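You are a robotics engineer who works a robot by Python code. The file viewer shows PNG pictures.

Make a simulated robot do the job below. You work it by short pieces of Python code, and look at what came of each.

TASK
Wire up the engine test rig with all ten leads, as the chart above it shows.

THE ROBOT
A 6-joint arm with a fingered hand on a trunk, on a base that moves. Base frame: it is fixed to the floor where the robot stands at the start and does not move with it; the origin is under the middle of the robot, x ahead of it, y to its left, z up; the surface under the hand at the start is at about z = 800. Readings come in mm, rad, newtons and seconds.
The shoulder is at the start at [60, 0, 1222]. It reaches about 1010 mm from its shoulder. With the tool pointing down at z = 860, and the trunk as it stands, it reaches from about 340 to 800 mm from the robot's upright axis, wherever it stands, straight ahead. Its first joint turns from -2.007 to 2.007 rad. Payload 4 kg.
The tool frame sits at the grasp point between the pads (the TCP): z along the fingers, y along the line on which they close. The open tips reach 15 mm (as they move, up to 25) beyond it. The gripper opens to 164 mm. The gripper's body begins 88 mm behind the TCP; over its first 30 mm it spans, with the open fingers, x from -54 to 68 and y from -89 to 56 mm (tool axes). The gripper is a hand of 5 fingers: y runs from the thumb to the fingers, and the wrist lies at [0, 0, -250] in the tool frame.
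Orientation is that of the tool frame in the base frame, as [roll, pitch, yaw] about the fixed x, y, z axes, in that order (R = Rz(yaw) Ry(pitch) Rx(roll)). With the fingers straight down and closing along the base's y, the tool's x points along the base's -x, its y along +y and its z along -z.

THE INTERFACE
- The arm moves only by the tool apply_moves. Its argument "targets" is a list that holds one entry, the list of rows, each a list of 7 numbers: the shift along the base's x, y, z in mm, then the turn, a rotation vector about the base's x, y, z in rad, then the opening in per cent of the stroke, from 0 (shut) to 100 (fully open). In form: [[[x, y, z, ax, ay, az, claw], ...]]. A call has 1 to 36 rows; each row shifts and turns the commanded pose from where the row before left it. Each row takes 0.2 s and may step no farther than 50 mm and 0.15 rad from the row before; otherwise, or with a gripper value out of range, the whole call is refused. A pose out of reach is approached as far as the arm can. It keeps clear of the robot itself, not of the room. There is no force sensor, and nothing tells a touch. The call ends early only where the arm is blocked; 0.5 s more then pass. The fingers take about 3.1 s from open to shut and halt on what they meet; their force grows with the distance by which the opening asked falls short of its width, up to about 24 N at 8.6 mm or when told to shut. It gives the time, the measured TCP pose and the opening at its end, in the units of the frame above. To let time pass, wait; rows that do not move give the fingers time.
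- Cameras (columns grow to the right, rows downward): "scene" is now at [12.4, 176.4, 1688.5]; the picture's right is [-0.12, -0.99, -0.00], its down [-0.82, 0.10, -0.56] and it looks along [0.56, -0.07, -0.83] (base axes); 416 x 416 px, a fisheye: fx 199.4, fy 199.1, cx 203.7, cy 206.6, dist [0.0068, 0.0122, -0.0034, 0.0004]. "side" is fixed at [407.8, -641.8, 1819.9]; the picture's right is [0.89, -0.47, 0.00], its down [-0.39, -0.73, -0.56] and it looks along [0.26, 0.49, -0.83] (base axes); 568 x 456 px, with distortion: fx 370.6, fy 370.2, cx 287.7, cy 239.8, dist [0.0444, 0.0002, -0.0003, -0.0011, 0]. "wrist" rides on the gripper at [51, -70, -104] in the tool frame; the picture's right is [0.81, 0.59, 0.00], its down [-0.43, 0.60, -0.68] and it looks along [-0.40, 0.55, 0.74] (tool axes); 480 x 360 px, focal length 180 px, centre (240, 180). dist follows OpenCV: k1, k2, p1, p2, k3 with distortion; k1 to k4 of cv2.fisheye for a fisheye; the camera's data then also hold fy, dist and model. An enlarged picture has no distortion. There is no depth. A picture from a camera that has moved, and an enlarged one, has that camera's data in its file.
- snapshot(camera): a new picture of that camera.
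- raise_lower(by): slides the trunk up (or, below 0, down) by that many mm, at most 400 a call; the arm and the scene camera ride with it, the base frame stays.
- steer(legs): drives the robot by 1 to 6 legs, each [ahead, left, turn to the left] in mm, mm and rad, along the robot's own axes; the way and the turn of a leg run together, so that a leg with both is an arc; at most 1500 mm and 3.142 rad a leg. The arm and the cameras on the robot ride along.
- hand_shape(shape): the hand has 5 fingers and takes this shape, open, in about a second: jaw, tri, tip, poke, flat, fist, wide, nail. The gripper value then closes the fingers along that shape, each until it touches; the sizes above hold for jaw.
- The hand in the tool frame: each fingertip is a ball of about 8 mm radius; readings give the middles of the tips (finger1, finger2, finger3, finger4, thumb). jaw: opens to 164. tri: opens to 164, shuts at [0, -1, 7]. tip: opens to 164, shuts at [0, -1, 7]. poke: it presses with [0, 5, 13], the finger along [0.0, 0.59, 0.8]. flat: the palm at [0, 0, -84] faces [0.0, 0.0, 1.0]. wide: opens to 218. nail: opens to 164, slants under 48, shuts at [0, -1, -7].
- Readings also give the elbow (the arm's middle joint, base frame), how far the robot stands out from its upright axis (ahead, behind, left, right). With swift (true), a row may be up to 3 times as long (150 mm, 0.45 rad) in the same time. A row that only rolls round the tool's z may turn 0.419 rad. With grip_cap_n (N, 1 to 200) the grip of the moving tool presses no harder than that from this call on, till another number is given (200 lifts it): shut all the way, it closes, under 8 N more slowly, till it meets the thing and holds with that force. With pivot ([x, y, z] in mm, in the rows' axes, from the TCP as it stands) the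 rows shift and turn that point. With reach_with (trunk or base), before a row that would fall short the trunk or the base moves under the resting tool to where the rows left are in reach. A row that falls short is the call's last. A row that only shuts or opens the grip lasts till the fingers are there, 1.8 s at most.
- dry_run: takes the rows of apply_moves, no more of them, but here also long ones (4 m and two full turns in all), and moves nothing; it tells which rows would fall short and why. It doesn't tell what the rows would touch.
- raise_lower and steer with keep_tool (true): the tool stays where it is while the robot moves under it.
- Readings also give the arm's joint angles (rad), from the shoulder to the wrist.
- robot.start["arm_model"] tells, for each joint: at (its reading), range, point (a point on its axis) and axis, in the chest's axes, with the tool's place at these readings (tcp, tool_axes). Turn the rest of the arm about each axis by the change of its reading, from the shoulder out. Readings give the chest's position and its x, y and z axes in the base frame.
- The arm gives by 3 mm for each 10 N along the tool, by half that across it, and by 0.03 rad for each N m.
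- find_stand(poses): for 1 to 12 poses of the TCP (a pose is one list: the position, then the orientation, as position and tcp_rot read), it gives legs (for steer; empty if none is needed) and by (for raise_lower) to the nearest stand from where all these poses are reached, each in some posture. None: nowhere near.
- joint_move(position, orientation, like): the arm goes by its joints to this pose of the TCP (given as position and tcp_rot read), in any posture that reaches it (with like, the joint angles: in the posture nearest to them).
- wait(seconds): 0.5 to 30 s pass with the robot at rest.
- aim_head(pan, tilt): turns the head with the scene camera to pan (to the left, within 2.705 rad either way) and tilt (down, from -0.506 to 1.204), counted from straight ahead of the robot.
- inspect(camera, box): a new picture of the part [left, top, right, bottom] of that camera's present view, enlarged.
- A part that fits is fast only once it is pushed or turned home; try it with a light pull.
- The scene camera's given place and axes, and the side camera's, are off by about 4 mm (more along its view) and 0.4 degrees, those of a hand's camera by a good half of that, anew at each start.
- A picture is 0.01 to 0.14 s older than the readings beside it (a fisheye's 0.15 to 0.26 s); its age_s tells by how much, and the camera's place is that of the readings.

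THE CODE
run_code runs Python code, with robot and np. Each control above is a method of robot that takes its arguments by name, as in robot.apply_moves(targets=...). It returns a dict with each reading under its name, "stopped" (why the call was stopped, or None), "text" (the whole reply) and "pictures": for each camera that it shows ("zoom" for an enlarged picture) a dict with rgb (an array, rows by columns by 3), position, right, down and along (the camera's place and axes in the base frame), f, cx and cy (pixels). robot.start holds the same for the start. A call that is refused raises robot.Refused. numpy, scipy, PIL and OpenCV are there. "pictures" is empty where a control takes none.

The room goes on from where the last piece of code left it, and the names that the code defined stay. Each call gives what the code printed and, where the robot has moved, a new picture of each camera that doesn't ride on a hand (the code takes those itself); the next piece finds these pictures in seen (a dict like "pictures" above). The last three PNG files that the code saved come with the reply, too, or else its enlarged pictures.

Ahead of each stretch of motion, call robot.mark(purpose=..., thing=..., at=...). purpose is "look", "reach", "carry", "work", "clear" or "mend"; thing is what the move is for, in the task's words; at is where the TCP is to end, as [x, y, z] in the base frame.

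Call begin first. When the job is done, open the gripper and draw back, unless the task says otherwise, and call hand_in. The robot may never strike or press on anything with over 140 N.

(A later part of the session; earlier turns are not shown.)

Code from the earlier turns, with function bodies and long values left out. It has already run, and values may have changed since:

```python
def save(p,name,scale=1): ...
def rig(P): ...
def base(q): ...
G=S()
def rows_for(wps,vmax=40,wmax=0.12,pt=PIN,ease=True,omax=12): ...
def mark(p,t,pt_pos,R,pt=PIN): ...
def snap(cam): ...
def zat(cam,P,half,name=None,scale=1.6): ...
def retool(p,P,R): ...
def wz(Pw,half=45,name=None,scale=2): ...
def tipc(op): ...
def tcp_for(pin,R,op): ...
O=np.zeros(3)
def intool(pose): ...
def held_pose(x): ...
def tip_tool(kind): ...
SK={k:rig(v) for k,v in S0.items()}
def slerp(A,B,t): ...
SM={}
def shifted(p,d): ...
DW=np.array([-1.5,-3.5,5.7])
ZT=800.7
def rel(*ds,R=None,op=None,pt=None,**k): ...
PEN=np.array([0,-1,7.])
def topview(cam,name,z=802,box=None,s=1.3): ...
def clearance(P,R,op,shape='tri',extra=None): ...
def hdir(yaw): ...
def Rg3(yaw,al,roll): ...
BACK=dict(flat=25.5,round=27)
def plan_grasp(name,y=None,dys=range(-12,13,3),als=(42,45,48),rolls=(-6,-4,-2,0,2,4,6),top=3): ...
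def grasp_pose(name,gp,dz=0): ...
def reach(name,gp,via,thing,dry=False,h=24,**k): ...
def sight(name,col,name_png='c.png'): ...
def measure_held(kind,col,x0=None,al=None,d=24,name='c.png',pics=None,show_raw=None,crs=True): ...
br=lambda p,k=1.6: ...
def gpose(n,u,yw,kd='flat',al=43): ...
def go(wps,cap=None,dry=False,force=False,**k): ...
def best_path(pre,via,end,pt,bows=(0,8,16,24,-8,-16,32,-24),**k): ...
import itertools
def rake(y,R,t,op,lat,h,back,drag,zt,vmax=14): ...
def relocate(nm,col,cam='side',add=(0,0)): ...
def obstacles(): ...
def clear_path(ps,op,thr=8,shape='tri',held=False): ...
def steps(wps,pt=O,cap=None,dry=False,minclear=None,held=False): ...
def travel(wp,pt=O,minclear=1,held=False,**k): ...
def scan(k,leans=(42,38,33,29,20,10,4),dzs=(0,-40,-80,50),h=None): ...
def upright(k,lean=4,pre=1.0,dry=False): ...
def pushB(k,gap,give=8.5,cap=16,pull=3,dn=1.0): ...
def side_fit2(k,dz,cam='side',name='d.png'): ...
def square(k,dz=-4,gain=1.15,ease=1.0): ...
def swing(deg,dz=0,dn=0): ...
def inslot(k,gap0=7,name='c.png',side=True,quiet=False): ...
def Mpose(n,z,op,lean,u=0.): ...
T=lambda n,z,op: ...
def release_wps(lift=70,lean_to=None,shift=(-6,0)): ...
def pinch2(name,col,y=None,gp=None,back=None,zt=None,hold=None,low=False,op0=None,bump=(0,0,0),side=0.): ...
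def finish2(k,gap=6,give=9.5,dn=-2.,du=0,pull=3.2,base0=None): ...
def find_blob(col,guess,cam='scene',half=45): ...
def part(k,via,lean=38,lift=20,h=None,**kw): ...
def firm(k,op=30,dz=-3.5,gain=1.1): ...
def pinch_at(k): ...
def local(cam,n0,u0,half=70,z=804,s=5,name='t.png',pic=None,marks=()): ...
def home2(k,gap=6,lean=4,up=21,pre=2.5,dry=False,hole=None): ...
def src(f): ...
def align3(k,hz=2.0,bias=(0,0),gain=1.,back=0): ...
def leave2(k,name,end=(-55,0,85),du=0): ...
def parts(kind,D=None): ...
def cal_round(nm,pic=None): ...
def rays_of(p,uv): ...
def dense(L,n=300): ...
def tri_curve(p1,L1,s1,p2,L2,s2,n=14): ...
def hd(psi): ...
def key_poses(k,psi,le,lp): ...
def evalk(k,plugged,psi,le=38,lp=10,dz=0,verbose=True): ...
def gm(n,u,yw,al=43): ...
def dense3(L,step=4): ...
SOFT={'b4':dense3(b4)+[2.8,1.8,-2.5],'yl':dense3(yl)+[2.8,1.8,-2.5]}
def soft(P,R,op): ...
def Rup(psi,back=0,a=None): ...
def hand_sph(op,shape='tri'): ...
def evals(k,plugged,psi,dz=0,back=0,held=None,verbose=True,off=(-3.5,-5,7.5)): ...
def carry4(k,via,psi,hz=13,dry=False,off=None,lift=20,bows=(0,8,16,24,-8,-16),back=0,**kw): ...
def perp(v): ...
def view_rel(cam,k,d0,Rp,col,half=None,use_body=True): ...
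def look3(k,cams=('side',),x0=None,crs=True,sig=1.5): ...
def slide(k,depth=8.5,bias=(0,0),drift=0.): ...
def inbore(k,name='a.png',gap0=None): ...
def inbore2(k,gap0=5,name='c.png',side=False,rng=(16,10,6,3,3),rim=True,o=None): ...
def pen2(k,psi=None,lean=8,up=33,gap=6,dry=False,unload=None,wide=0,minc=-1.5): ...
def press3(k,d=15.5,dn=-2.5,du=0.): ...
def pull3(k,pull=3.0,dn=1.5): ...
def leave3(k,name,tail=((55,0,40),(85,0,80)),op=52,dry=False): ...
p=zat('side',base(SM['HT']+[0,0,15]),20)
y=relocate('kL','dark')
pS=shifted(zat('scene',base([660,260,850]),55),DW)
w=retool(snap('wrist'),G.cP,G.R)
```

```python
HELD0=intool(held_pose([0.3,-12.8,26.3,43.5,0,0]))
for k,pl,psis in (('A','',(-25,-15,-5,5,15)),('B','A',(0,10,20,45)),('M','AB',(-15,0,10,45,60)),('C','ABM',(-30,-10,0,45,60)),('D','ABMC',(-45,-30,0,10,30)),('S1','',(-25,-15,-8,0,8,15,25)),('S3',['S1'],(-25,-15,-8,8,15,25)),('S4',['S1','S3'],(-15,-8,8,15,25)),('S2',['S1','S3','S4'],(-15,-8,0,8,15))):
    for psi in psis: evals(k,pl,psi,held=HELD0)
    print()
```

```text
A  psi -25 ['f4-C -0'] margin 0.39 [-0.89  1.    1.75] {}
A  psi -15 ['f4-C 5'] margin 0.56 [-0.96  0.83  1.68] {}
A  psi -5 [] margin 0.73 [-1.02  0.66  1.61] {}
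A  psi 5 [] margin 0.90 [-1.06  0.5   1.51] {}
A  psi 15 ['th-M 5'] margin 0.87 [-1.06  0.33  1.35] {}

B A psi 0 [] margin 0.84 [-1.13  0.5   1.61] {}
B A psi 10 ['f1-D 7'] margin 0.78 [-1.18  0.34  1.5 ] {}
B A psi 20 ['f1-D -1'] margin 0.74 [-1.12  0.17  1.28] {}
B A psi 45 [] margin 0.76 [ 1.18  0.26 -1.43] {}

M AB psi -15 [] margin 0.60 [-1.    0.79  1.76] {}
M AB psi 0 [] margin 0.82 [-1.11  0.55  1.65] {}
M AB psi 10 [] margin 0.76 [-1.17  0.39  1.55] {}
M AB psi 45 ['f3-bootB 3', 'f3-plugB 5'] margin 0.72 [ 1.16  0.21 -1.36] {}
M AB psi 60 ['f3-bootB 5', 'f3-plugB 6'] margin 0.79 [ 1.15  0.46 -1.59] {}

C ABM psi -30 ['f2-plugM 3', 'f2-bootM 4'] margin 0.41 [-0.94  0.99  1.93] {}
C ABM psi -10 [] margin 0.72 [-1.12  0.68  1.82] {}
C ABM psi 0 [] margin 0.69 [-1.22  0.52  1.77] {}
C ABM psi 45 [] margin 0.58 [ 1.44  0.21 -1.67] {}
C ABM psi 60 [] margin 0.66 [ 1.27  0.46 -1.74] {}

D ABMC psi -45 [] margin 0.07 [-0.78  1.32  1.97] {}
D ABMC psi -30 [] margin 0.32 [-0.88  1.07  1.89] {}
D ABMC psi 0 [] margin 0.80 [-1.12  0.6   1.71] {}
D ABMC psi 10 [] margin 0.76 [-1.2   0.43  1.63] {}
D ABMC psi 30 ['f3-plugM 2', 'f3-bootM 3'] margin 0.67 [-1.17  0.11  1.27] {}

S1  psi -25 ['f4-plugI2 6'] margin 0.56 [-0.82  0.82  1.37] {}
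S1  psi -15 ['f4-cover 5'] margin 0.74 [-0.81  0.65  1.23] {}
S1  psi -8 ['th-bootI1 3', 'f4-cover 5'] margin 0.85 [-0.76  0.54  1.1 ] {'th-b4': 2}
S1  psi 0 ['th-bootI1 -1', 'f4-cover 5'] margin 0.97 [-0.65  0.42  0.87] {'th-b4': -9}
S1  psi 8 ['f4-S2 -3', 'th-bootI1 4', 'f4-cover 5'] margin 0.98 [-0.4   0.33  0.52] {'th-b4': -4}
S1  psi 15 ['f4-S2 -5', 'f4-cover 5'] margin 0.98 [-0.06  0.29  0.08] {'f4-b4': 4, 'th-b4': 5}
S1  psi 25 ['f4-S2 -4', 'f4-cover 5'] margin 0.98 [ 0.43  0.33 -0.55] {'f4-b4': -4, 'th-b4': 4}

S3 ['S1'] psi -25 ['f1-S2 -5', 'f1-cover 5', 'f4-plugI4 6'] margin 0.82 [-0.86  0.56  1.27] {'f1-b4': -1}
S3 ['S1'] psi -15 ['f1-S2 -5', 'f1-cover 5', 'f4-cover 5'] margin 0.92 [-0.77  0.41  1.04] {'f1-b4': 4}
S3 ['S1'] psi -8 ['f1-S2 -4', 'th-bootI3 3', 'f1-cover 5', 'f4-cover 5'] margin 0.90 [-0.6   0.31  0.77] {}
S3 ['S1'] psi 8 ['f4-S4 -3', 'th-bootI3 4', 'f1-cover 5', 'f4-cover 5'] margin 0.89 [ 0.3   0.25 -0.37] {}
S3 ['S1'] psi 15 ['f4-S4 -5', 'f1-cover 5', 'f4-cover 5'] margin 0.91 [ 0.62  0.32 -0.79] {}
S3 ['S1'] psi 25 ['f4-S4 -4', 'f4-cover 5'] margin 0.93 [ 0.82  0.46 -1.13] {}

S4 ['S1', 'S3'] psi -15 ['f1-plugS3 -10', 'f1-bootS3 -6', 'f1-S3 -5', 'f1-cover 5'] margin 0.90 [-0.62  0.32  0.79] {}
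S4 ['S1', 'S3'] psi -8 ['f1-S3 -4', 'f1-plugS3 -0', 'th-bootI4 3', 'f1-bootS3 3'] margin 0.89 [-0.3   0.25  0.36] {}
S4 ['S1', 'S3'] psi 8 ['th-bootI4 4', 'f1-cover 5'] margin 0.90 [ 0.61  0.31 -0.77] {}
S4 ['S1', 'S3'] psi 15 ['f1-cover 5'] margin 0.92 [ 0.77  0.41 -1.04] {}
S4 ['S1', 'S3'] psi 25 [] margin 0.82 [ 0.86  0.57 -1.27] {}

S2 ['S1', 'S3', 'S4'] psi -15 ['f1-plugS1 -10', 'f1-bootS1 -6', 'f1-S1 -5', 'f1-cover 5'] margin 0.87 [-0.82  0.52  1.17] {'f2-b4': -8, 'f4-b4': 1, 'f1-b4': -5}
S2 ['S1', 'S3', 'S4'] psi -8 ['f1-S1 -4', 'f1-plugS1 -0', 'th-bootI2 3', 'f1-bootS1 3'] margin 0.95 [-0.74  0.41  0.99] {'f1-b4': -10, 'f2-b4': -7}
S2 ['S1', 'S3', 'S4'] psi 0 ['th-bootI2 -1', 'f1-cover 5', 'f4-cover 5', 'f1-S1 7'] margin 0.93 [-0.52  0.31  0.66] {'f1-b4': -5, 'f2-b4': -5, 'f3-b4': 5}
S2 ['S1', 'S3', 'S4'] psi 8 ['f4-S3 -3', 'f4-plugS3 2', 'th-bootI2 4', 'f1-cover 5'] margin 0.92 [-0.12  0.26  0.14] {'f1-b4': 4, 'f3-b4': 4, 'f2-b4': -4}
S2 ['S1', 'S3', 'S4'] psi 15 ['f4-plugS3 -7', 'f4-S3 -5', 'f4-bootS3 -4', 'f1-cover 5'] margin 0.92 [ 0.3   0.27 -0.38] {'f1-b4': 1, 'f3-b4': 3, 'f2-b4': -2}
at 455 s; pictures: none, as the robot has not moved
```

```python
pD=shifted(zat('side',base([680,220,870]),62),DW); pS=G.tr[0]
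bk=tri_curve(pS,[(418,545),(408,480),(410,400),(406,350),(430,280),(460,210),(480,175),(520,150),(560,125)],2.0,pD,[(360,437),(430,405),(510,365),(570,310),(640,245),(700,228),(760,255),(795,300),(807,370),(802,450)],1.8,n=11); print(bk.round(0))
SOFT['blk']=dense3(np.vstack([bk[:,:3],[[793,120,955],[792,110,915]]]))
G.thing='red lead for TOWER A - SPARK 1'; BACK['round']=29
relocate('r1L','red'); gp=plan_grasp('r1L')
via=[((628,190,985),.15),((565,370,930),.7)]
ps=reach('r1L',(0,43,0),via,G.thing,dry=True); print([(i,soft(P,R,51)) for i,(P,R) in enumerate(ps) if soft(P,R,51)])
```

```text
[[605. 274. 813.   4.]
 [637. 281. 815.   0.]
 [670. 286. 820.   0.]
 [700. 287. 831.   0.]
 [725. 290. 849.   0.]
 [739. 279. 877.   0.]
 [751. 266. 905.   0.]
 [763. 253. 930.   0.]
 [783. 239. 946.   0.]
 [791. 215. 960.   0.]
 [789. 189. 981.   0.]]
  plug [533.09 519.62 809.1 ] yaw deg 94.4 res 0.18 n 55
   5.9 (0, 42, 0, {})
   5.8 (0, 45, 0, {})
   5.6 (3, 42, 0, {})
  rows 16 q end [-0.69  0.54  1.95  1.56  0.55  0.97] min|J6| 0.55 max step 0.21
[]
at 455 s; pictures: c.png
```

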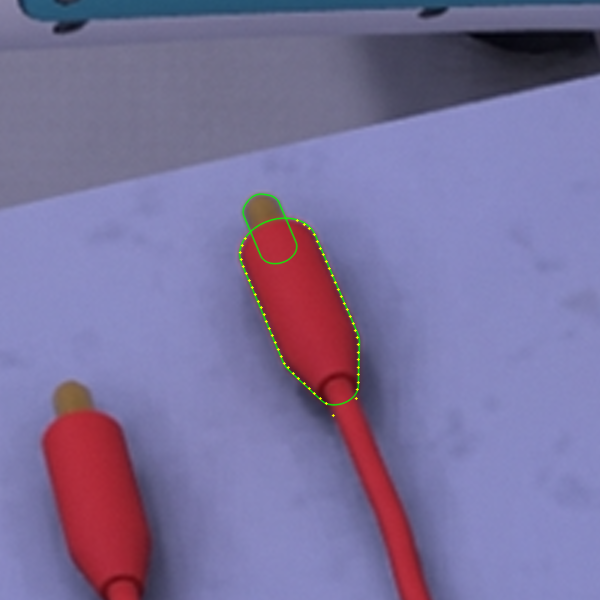

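```python
reach('r1L',(0,43,0),via,G.thing)
y=sight('r1L','red'); print(y); plan_grasp('r1L',y=(y[0],y[1],y[3],'round'))
```

```text
rows 16 q end [-0.69  0.54  1.95  1.56  0.55  0.97] min|J6| 0.55 max step 0.21
  rows 16 q end [-0.69  0.54  1.95  1.56  0.55  0.97] min|J6| 0.55 max step 0.21
t 458.1 stopped None | tcp rig [534.71 505.51 856.  ] meas-cmd [ 0.42  1.48 -0.59] rot [ 4.  -8.7  3.1] w 50.5 q [-0.69  0.53  1.96  1.57  0.55  0.96]
   tips [[112.7, -36.5, -10.8], [20.3, 27.2, 7.1], [-20.4, 27.6, 7.3], [-113.5, -36.3, -11.3], [0.1, -33.6, 7.0]]
  plug [535.79 516.99 811.08] yaw deg 94.5 res 0.09 n 141
[535.79 516.99 811.08   1.65]
   5.9 (0, 42, 0, {})
   5.8 (0, 45, 0, {})
   5.6 (-3, 42, 0, {})
at 458 s; pictures: scene, side, a.png, c.png
```

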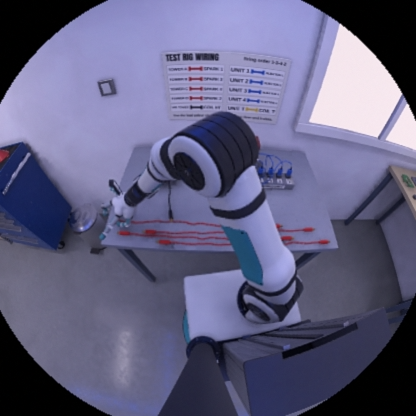

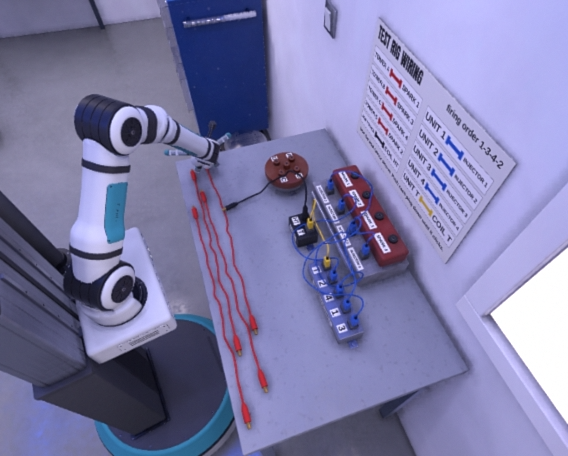

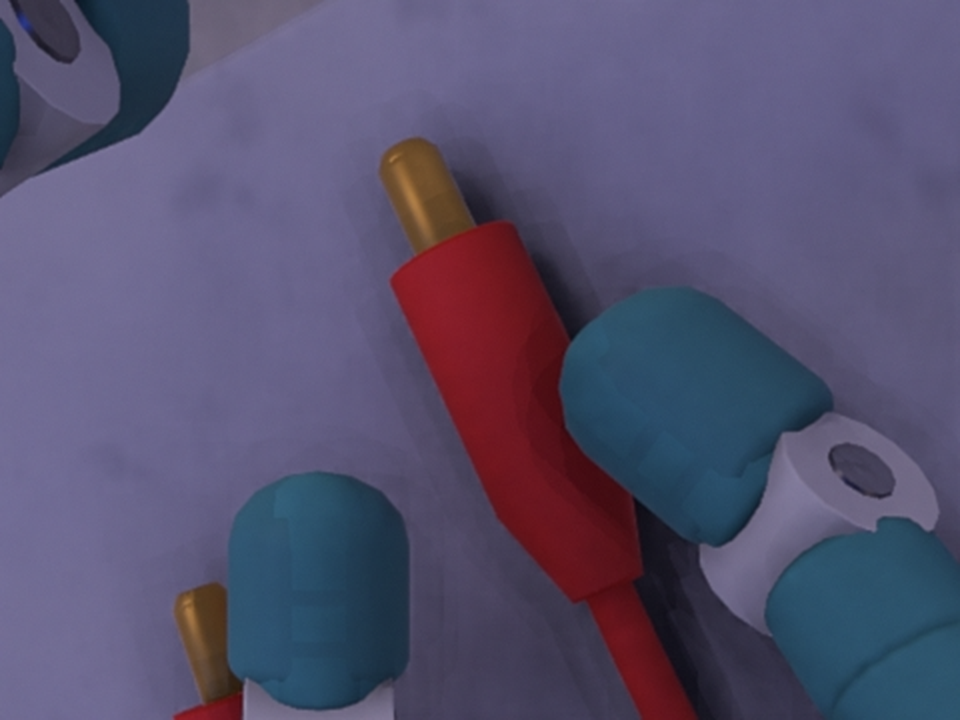

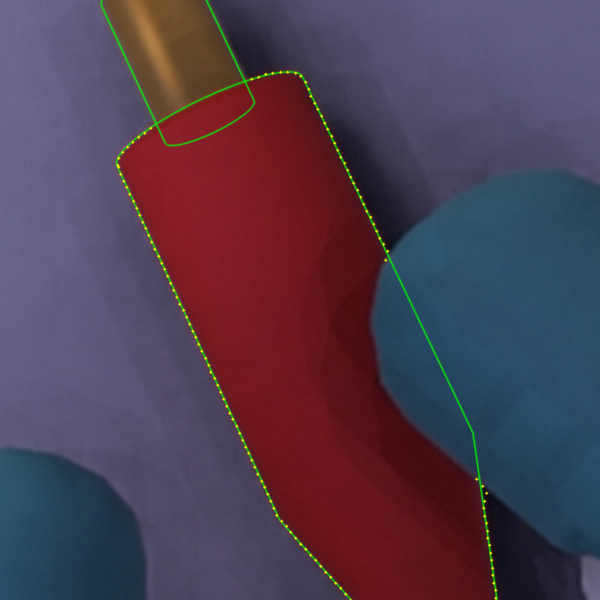

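```python
def pinch3(name,col,y=None,gp=None,back=29.5,op0=51,pre=None,dz=-1.6,dry=False,hold=17):
    y=G.y if y is None else y; gp=G.gp if gp is None else gp; a0=hdir(y[3]); R=Rg3(y[3]+np.radians(gp[0]),gp[1],gp[2]); G.target=name
    pin=base([y[0],y[1],np.clip(y[2],806.5,812)+dz])-back*a0; T=lambda t,z=0:pin+[0,0,z]-R@np.array([0,t[0],t[1]])
    wp=[(tcp_for(pin+base(d),R,o),R,o) for d,o in (pre or [((0,0,11),op0),((0,0,1.5),op0)])]
    if wp[-1][2]>44: wp+=[(tcp_for(pin,R,41),R,41)]
    wp+=[(tcp_for(pin,R,32),R,32),(T((17,6.6)),R,23),(T((14,5.8)),R,hold),(T((11.5,5)),R,hold),(T((10,4.5)),R,hold),(T((10,4.5),.4),R,hold),(T((10,4.5),1.5),R,hold),(T((10,4.5),4),R,hold)]
    ps=steps(wp,pt=O,dry=True); clear_path(ps[:4],[w[2] for w in wp[:4]],thr=3)
    if dry: return
    mark('reach',G.thing,wp[-3][0],R,O); steps(wp,pt=O); G.kind,G.col='round',col; G.lying.pop(name,None)
    pose=measure_held('round',col,al=gp[1],d=back+1,show_raw='a.png'); print('  face',rig(pose[0]),'tips in plug',[((G.cP+G.R@t-pose[0])@pose[1]).round(1) for t in G.tips[[1,2,4]]])
pinch3('r1L','red',gp=(0,43,0))
```

```text
near: {'f3-table': (0.2, 3), 'f2-table': (0.2, 3)}
t 460.7 stopped None | tcp rig [538.63 490.73 823.3 ] meas-cmd [ 0.8  -0.37 -0.56] rot [ 4.8 -6.6  0.1] w 27.0 q [-0.67  0.59  1.98  1.67  0.57  0.82]
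   tips [[94.4, -30.8, 4.0], [14.1, 7.7, 2.0], [-12.8, 7.9, 1.7], [-95.7, -31.7, 2.4], [-0.8, -4.7, -2.8]]
  held: face [  0.59 -12.01  25.65] alpha,lean,roll [40.47 -0.32  0.07] | pinch behind face 31.0 off axis [-0.11 -0.38 -0.  ] (np.float64(0.21), 229)
  face [536.35 518.05 815.27] tips in plug [array([ 13.3,  -0.4, -30.9]), array([-13.6,  -0.4, -31.1]), array([ -1.6, -12.9, -26.4])]
at 461 s; pictures: scene, side, a.png, c.png
```

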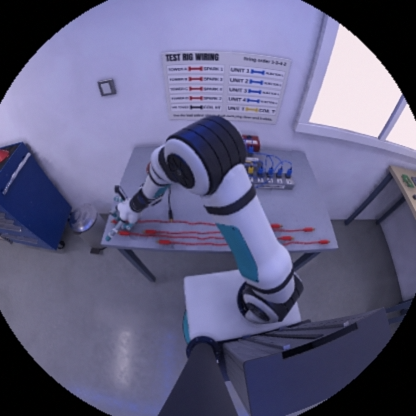

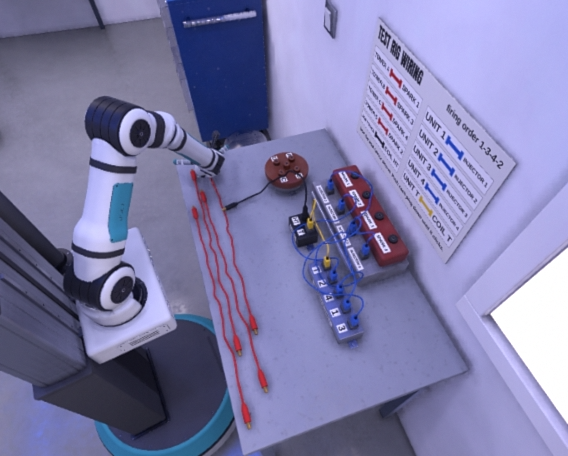

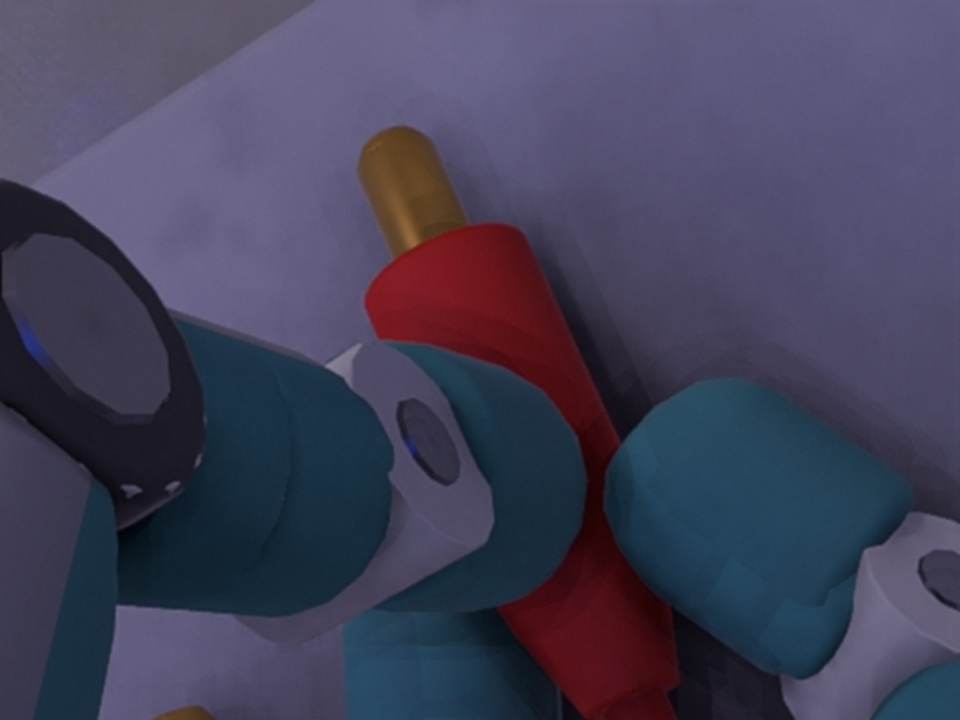

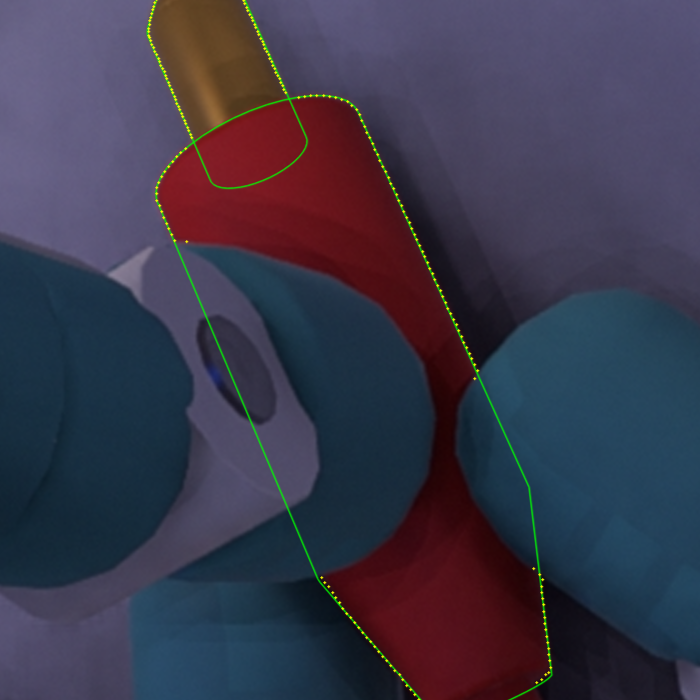

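```python
def part4(k,via,psi,lift=20,**kw):
    Ri=Rup(psi); tt=tip_tool('round'); t0=G.cP+G.cR@tt; op=G.open; G.target=None
    wp=([(t0+base(lift if np.ndim(lift) else [0,0,lift]),slerp(G.cR,Ri,.02),op)] if np.any(lift) else [])+[(base(p),slerp(G.cR,Ri,s),op) for p,s in via]
    mark('carry',G.thing,base(SK[k]),Ri,tt); travel(wp,pt=tt,held=True,**kw)
part4('A',[((492,535,895),.1),((505,505,990),.35),((580,465,1035),.6)],0,lift=(-6,3,24))
zat('scene',base([620,260,850]),66,'a.png',1.9); zat('side',base([600,120,870]),85,'s2.png',1.8)
pose=measure_held('round','red',x0=G.hx)
```

```text
rows 13 q end [-0.82  0.28  1.54 -0.13  1.03  1.62] min|J6| 0.49 max step 0.29
t 463.8 stopped None | tcp rig [ 587.72  446.57 1073.7 ] meas-cmd [-0.14  1.13  1.48] rot [4.4 1.2 3.1] w 27.1 q [-0.82  0.27  1.54 -0.12  1.03  1.61]
   tips [[94.4, -30.8, 4.0], [12.7, 7.9, 1.6], [-12.8, 7.9, 1.7], [-88.8, -30.0, 5.8], [-0.8, -4.7, -2.8]]
  held: face [  5.28 -15.74  24.75] alpha,lean,roll [49.81  9.39 -0.05] | pinch behind face 33.4 off axis [ 0.12 -2.39  0.  ] (np.float64(0.1), 244)
at 465 s; pictures: scene, side, a.png, s2.png, c.png
```

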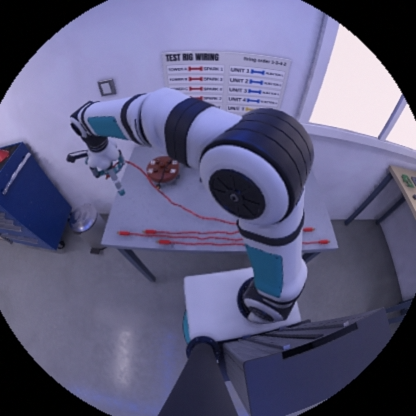

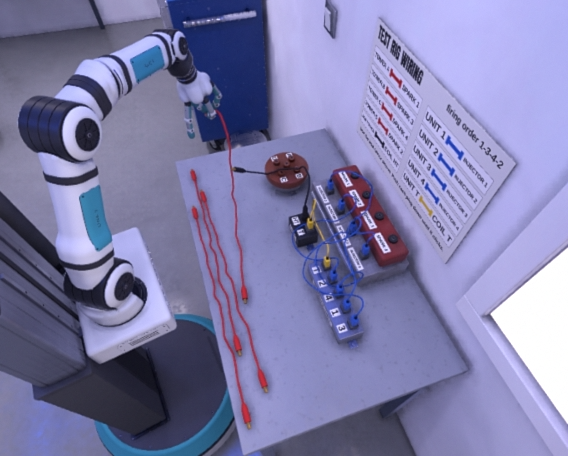

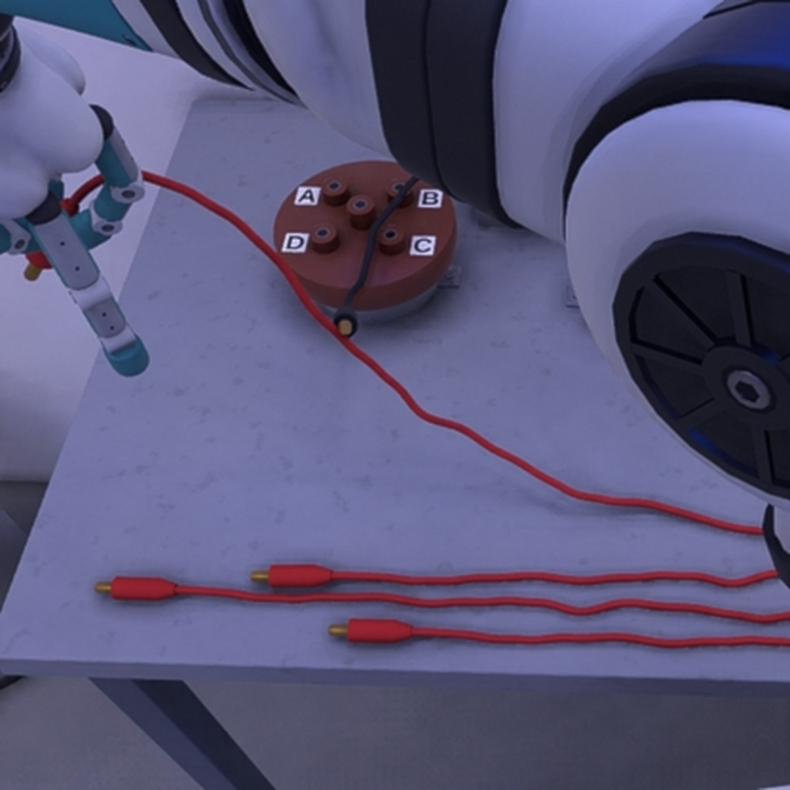

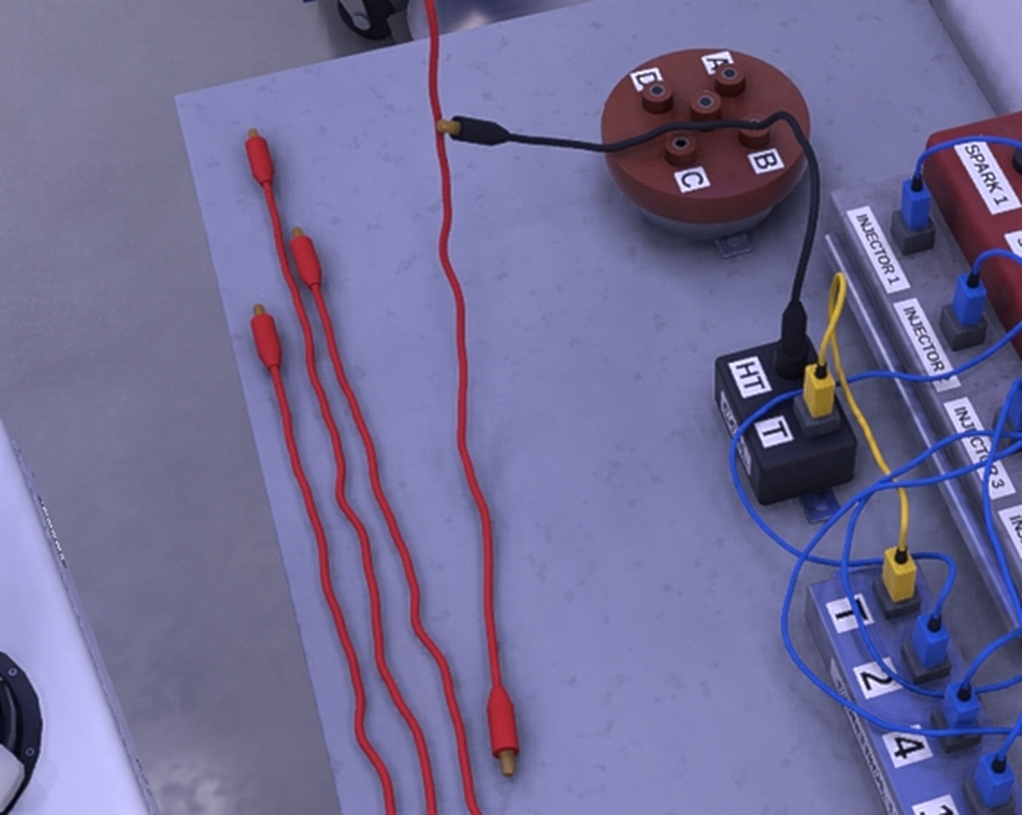

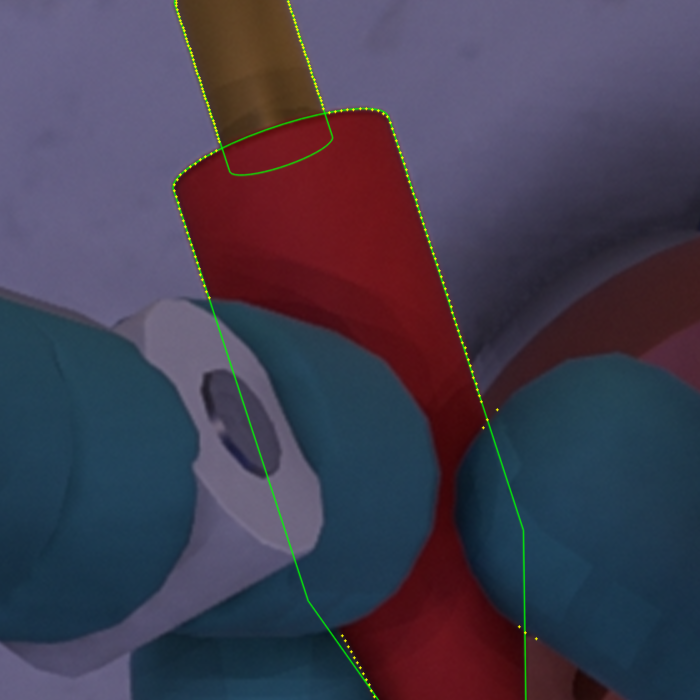

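```python
R=Rg3(np.radians(70),43.5,0); pc=np.array([0,9,3.5]); pin=base([612,497,ZT+11]); op=G.open; G.target=None
wp=best_path([],[(base([600,470,990]),.4),(base([612,490,890]),.85)],[(pin+[0,0,20],R,op),(pin+[0,0,1.5],R,op)],pc,bows=(0,8,-8))
mark('mend',G.thing,pin-R@pc,R,O); go(wp,pt=pc)
zat('scene',base([620,260,820]),66,'a.png',1.9); zat('side',base([600,200,820]),85,'s2.png',1.8)
pose=measure_held('round','red',al=45,d=33); print(rig(pose[0]),rig(pose[1][:,2]))
```

```text
bow 8 margin 0.43 min|J6| 0.22 step 0.41
  rows 15 q end [-0.7   0.62  1.92  2.14  0.32  0.72] min|J6| 0.22 max step 0.41
t 469.0 stopped None | tcp rig [614.18 502.11 820.3 ] meas-cmd [ 0.93  1.67 -1.84] rot [ 1.4 -8.  -1.3] w 27.2 q [-0.7   0.62  1.92  2.18  0.32  0.68]
   tips [[94.4, -30.8, 4.0], [12.7, 7.9, 1.6], [-12.4, 6.9, 0.5], [-88.8, -30.0, 5.8], [-0.2, -5.4, -2.9]]
  held: face [  4.77 -15.99  25.25] alpha,lean,roll [47.96  7.89 -0.12] | pinch behind face 33.9 off axis [ 0.04 -2.31 -0.  ] (np.float64(0.13), 253)
[627.84 526.35 816.51] [0.47 0.88 0.08]
at 469 s; pictures: scene, side, a.png, s2.png, c.png
```

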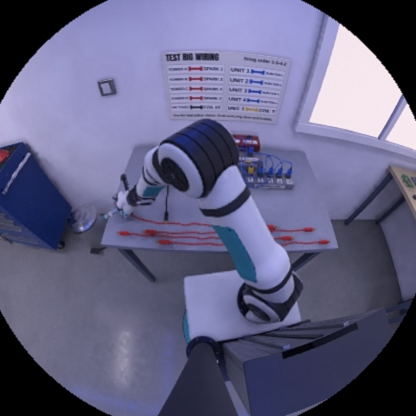

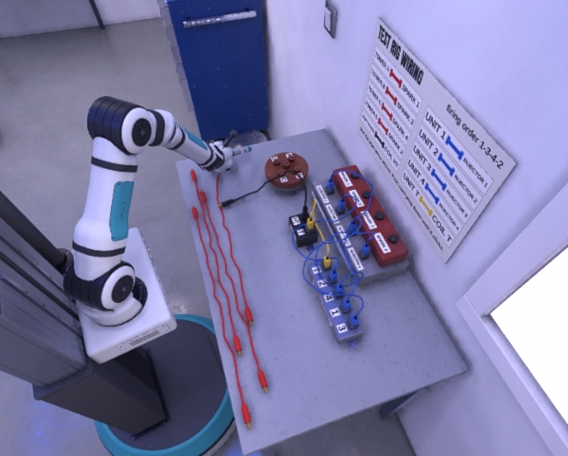

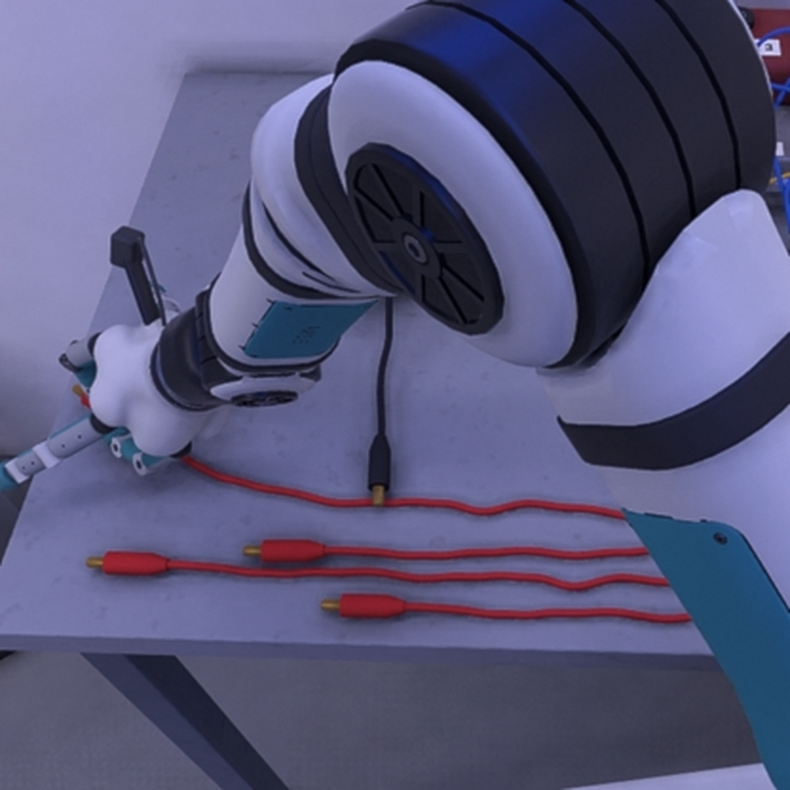

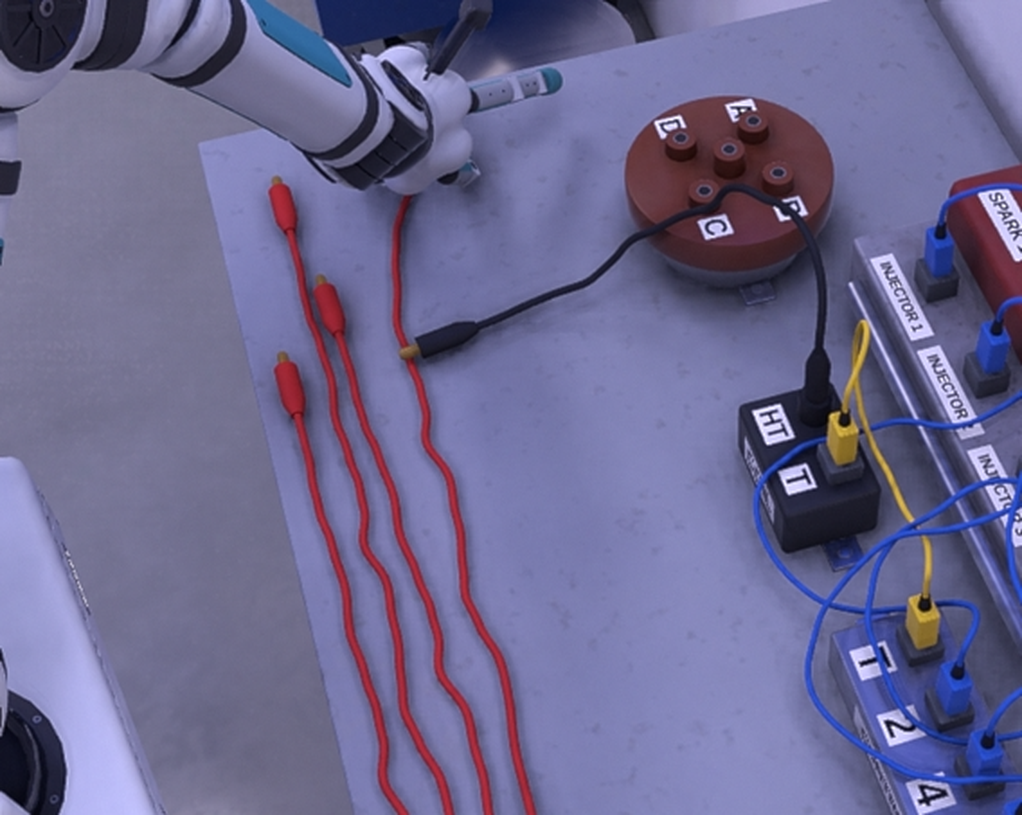

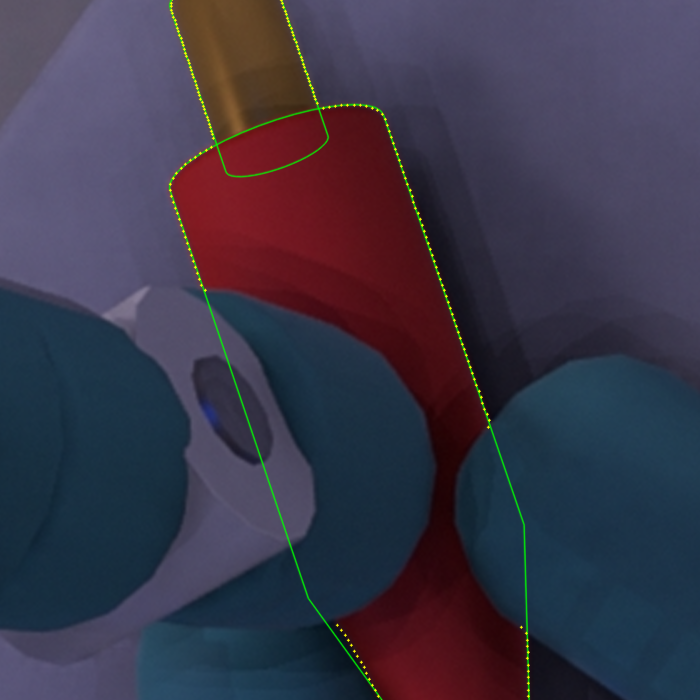

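```python
G.lying['kL']=(552,288,np.radians(183),'round'); y=relocate('kL','dark'); yk=y.copy()
for al in (55,60,65): print(al); gm(y[0],y[1],np.degrees(y[3])%360,al)
for a in [(655,400,118,43),(655,400,118,55),(645,390,125,43)]: gm(*a)
G.lying['r1L']=(627.5,526,np.radians(62),'round')
G.target='kL'
for nm in ('r2L','r3L','r4L'): relocate(nm,'red')
for n,u,yw in ((650,400,118),(660,385,112),(645,385,122),(665,400,115)):
    P,R=gpose(n,u,np.radians(yw),'round',43); print((n,u,yw),{'-'.join(k):round(float(v),1) for k,v in clearance(P,R,51).items() if v<12 and k[1]!='table'})
topview('side','b.png');
```

```text
plug [550.23 287.19 809.1 ] yaw deg -172.0 res 0.09 n 48
55
(np.float64(550.2256907401203), np.float64(287.1936230651818), np.float64(187.99760281050786), 55) 0.01(1.40) 0.09(1.33) 0.16(1.26) 0.21(1.20) 0.26(1.16)
60
(np.float64(550.2256907401203), np.float64(287.1936230651818), np.float64(187.99760281050786), 60) 0.11(1.30) 0.19(1.22) 0.26(1.15) 0.33(1.09) 0.38(1.04)
65
(np.float64(550.2256907401203), np.float64(287.1936230651818), np.float64(187.99760281050786), 65) 0.21(1.20) 0.30(1.12) 0.37(1.04) 0.44(0.97) 0.49(0.92)
(655, 400, 118, 43) 0.34(1.07) 0.38(1.03) 0.41(1.00) 0.44(0.98) 0.46(0.96)
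(655, 400, 118, 55) 0.46(0.96) 0.51(0.90) 0.56(0.85) 0.60(0.82) 0.63(0.79)
(645, 390, 125, 43) 0.25(1.16) 0.30(1.12) 0.33(1.08) 0.36(1.05) 0.38(1.03)
  plug [495.28 364.27 809.1 ] yaw deg 91.7 res 0.11 n 60
  plug [482.63 477.18 809.1 ] yaw deg 89.6 res 0.13 n 56
  plug [453.51 299.56 809.1 ] yaw deg 90.0 res 0.07 n 63
(650, 400, 118) {'f2-cap': -6.7, 'palm-cap': -4.8}
(660, 385, 112) {'f1-cap': 4.4, 'f2-cap': -8.4, 'palm-cap': -1.0}
(645, 385, 122) {'f2-cap': -5.5, 'palm-cap': -3.9}
(665, 400, 115) {'f1-cap': 11.3, 'f2-cap': -17.5, 'palm-cap': -6.1}
at 469 s; pictures: c.png, b.png
```

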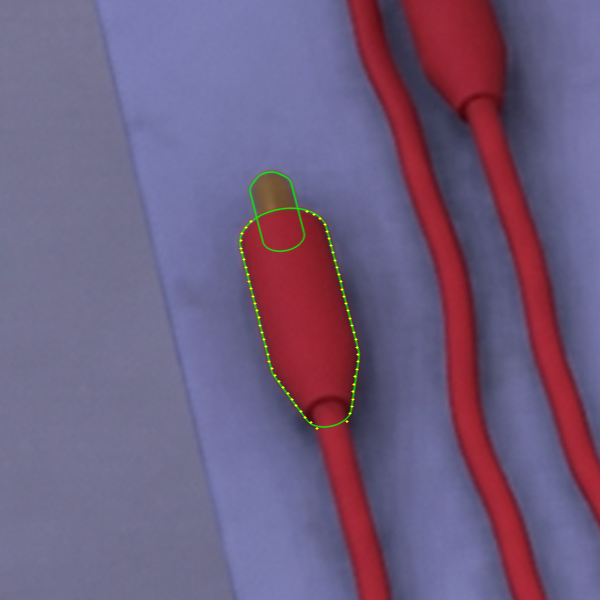

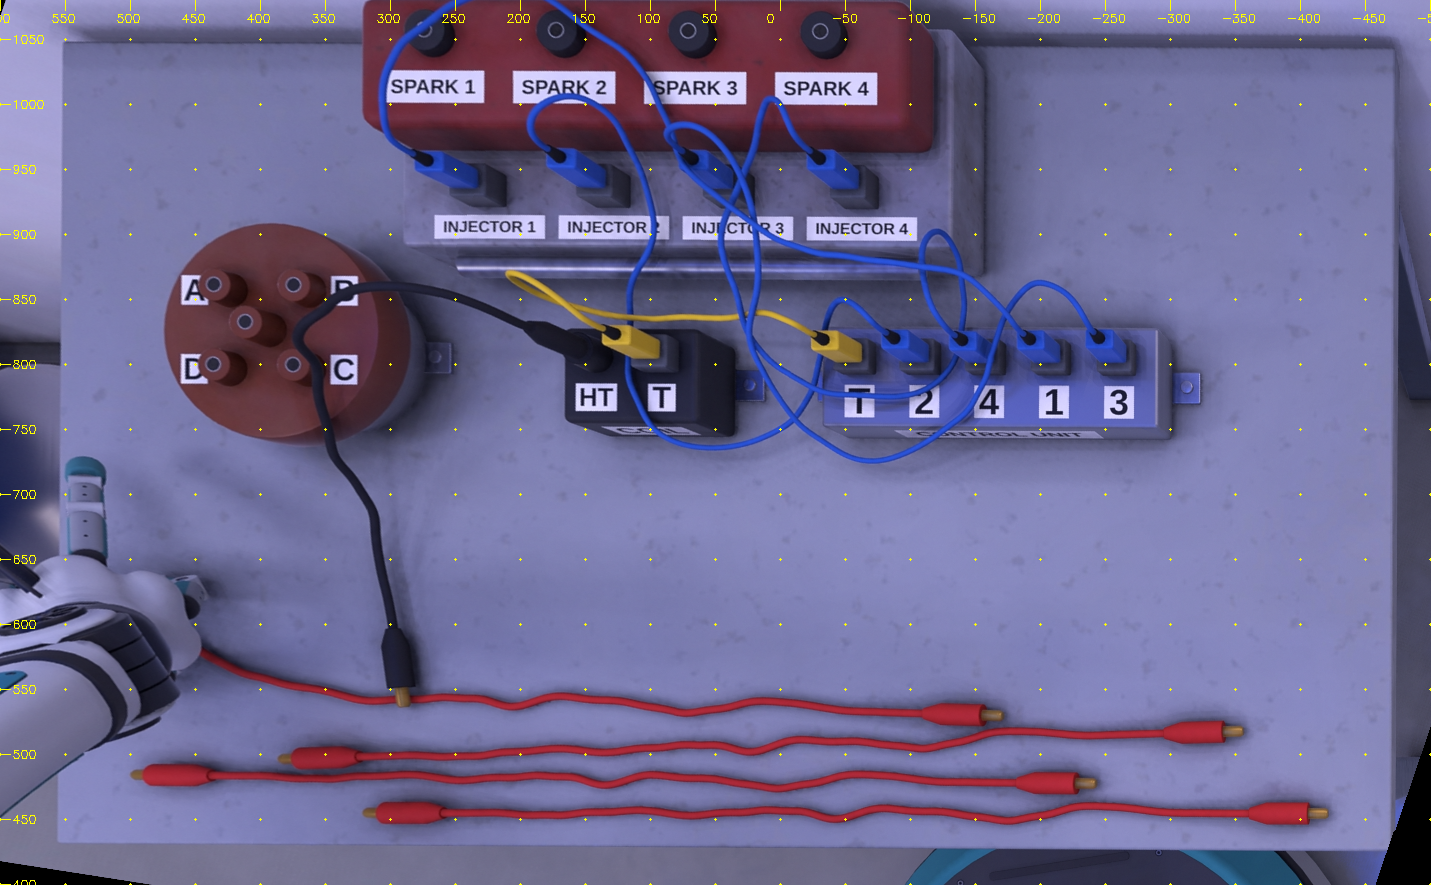

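```python
out=[]; G.target='kL'; keep=G.lying.pop('r1L'); BACK['round']=24
for n,u,yw in itertools.product((615,625,635,645),(340,360,380,400),(105,112,120,128)):
    P,R=gpose(n,u,np.radians(yw),'round',43); c=min([20]+[v for op in (51,17) for k,v in clearance(P+(0 if op==51 else R@(tipc(51)-[0,10,4.5])),R,op).items() if k[1]!='table'])
    if c>7: out.append((n,u,yw,round(c,1)))
print(sorted(out,reverse=True)[:14]); G.lying['r1L']=keep
R0=G.cR; M=G.cP+R0@np.array([0,8,1.5]); M[2]=ZT+10.3
rel_wp=[(G.cP+[0,0,-1.8],R0,17),(M-R0@np.array([0,13,5]),R0,27),(tcp_for(M+[0,0,.5],R0,35),R0,38),(tcp_for(M+[0,0,4],R0,46),R0,49),(tcp_for(M+[0,0,20],R0,51),R0,51)]
print([rig(w[0]).round(1) for w in rel_wp])
```

```text
[(635, 400, 112, np.float64(11.7)), (635, 400, 105, np.float64(15.0)), (635, 380, 112, np.float64(8.6)), (635, 380, 105, np.float64(8.0)), (625, 400, 112, 20), (625, 400, 105, 20), (625, 380, 120, np.float64(12.0)), (625, 380, 112, np.float64(18.1)), (625, 380, 105, np.float64(17.6)), (625, 360, 120, np.float64(14.0)), (625, 360, 112, np.float64(13.4)), (625, 340, 128, np.float64(12.3)), (625, 340, 120, np.float64(11.5)), (615, 400, 120, np.float64(16.4))]
[array([613.3, 500.4, 820.3]), array([613.6, 501.3, 823.9]), array([614.9, 504.9, 831.3]), array([615.9, 507.7, 838. ]), array([616.4, 509. , 855.5])]
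at 469 s; pictures: none, as the robot has not moved
```

```python
mark('mend',G.thing,rel_wp[-1][0],R0,O); steps(rel_wp,pt=O)
G.thing='black lead for MID TOWER - COIL HT'; BACK['round']=21; gp=(-2,62,0)
G.target='kL'; G.gp=gp; pin,R=grasp_pose('kL',gp)
wp=best_path([(G.cP+base([0,-6,25]),slerp(G.cR,R,.03),51)],[(base([598,425,915]),.4),(base([572,322,890]),.88)],[(tcp_for(pin+[0,0,24],R,51),R,51)],O,bows=(0,8,-8,16))
ps=go(wp,pt=O,dry=True); m=clear_path(ps,51); print(m,[(i,soft(P,R_,51)) for i,(P,R_) in enumerate(ps) if soft(P,R_,51)])
if m>2 and not G.problem:
    mark('mend',G.thing,tcp_for(pin,R,51),R,O); go(wp,pt=O); y=sight('kL','dark'); print(y); relocate('r1L','red')
```

```text
t 470.5 stopped None | tcp rig [617.02 510.55 853.8 ] meas-cmd [ 0.63  1.5  -1.68] rot [ 0.4 -7.6 -1.3] w 53.3 q [-0.71  0.57  1.9   1.97  0.28  0.9 ]
   tips [[103.5, -33.8, -4.2], [21.0, 26.9, 4.8], [-21.1, 25.2, 4.5], [-103.3, -32.7, -3.1], [0.3, -29.1, 5.4]]
  bow 8 margin 0.13 min|J6| 0.30 step 0.25
  rows 19 q end [-0.51  0.6   1.69  0.26  1.28  0.42] min|J6| 0.3 max step 0.25
99 []
  rows 19 q end [-0.51  0.6   1.69  0.26  1.28  0.42] min|J6| 0.3 max step 0.25
t 474.7 stopped None | tcp rig [552.42 288.04 850.  ] meas-cmd [ 1.93  0.08 -0.9 ] rot [2.  9.2 3.2] w 51.2 q [-0.51  0.61  1.68  0.27  1.29  0.42]
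   tips [[113.1, -36.2, -10.7], [19.6, 27.4, 6.4], [-20.2, 27.5, 6.0], [-110.4, -36.4, -7.9], [0.4, -32.6, 6.7]]
  plug [553.47 289.36 811.71] yaw deg -177.1 res 0.1 n 147
[553.47 289.36 811.71  -3.09]
  plug [619.88 539.94 809.1 ] yaw deg 76.3 res 0.12 n 35
at 475 s; pictures: scene, side, a.png, c.png
```

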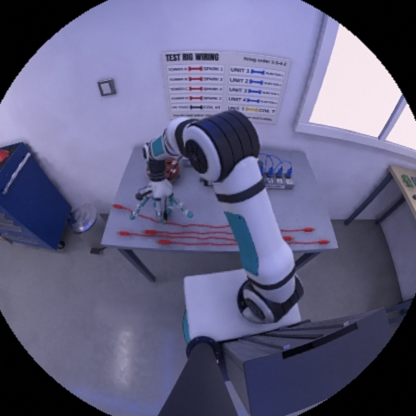

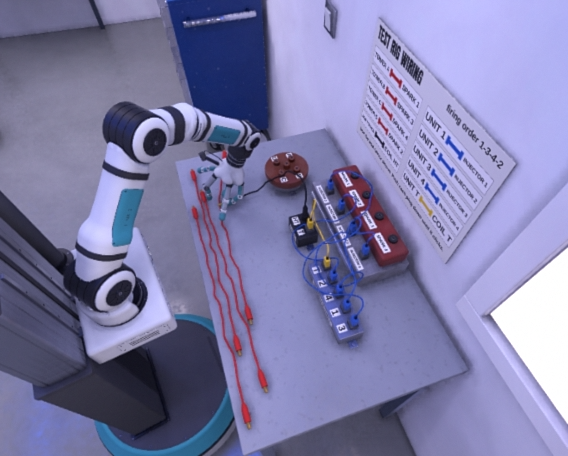

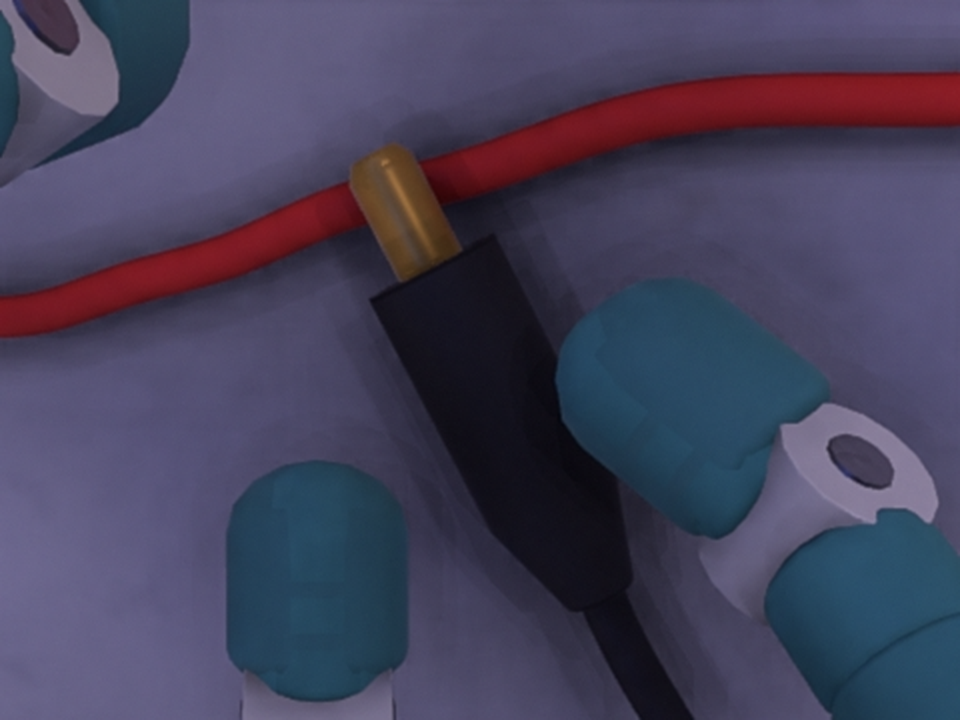

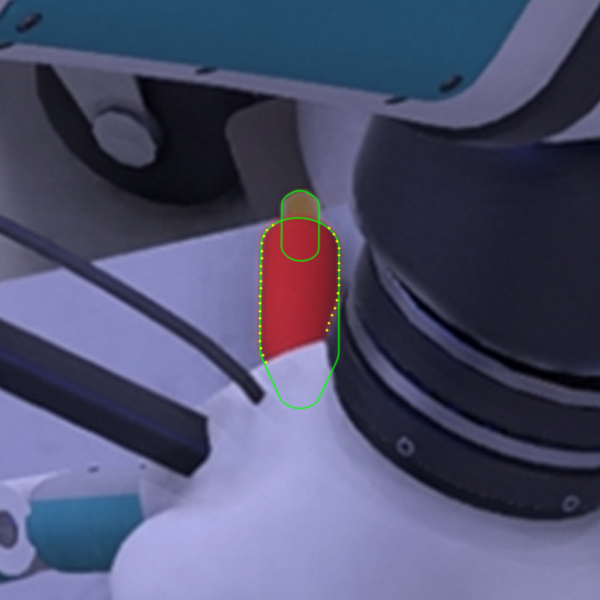

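```python
yk=np.array(y); yk[2]=811.2
pinch2('kL','dark',y=yk,gp=(0,62,0),back=21,zt=802.0,hold=27.5)
op=G.open; pc=tipc(op); p0=G.cP+G.cR@pc; yw=np.radians(111); R=Rg3(yw,58,0); pin=base([630,366,810.6])-23*hdir(yw); G.target=None
wp=[(p0+[0,0,3],G.cR,op),(p0+base([5,0,15]),slerp(G.cR,R,.05),op),(base([610,312,830]),slerp(G.cR,R,.55),op),(pin+[0,0,9],R,op),(pin+[0,0,.8],R,op)]
ps=go(wp,pt=pc,dry=True,vmax=20); m=clear_path(ps,op)
if m>2 and not G.problem:
    mark('mend',G.thing,tcp_for(pin,R,op),R,O); go(wp,pt=pc,vmax=20)
    pose=measure_held('round','dark',al=60,d=23,show_raw='a.png'); print(rig(pose[0]),rig(pose[1][:,2]))
    zat('side',base([650,280,820]),70,'s2.png',1.8)
```

```text
near: {'f3-table': (1.9, 0), 'f2-table': (1.9, 0)}
t 477.1 stopped None | tcp rig [559.57 289.56 826.9 ] meas-cmd [ 0.39 -0.09  1.24] rot [4.8 3.2 3.4] w 29.8 q [-0.49  0.65  1.68  0.29  1.24  0.43]
   tips [[98.4, -32.1, -0.7], [13.9, 11.9, 4.3], [-13.5, 11.3, 2.8], [-99.1, -31.9, 0.2], [0.1, -11.2, -0.2]]
  held: face [ 0.71 -6.57 13.76] alpha,lean,roll [54.18  0.25 -0.02] | pinch behind face 20.7 off axis [-0.42  2.36 -0.  ] (np.float64(0.16), 207)
  rows 13 q end [-0.39  0.6   1.8   0.8   0.81  1.16] min|J6| 0.81 max step 0.07
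  near: {'f3-table': (2.7, 12), 'f2-table': (2.7, 12)}
  rows 13 q end [-0.39  0.6   1.8   0.8   0.81  1.16] min|J6| 0.81 max step 0.07
t 480.2 stopped None | tcp rig [633.94 354.59 827.2 ] meas-cmd [-0.28 -0.4   0.54] rot [4.7 1.8 3.1] w 27.8 q [-0.39  0.6   1.8   0.81  0.81  1.15]
   tips [[113.2, -35.7, -11.8], [14.4, 17.8, 5.9], [-13.8, 16.9, 6.7], [-113.3, -37.5, -11.0], [-0.5, -20.9, 6.3]]
  held: face [-0.29  0.38 20.35] alpha,lean,roll [47.5  -1.87 -0.31] | pinch behind face 22.0 off axis [-0.13  1.1  -0.  ] (np.float64(0.24), 164)
[630.14 364.73 809.25] [-0.39  0.91 -0.18]
at 481 s; pictures: scene, side, a.png, c.png, s2.png
```

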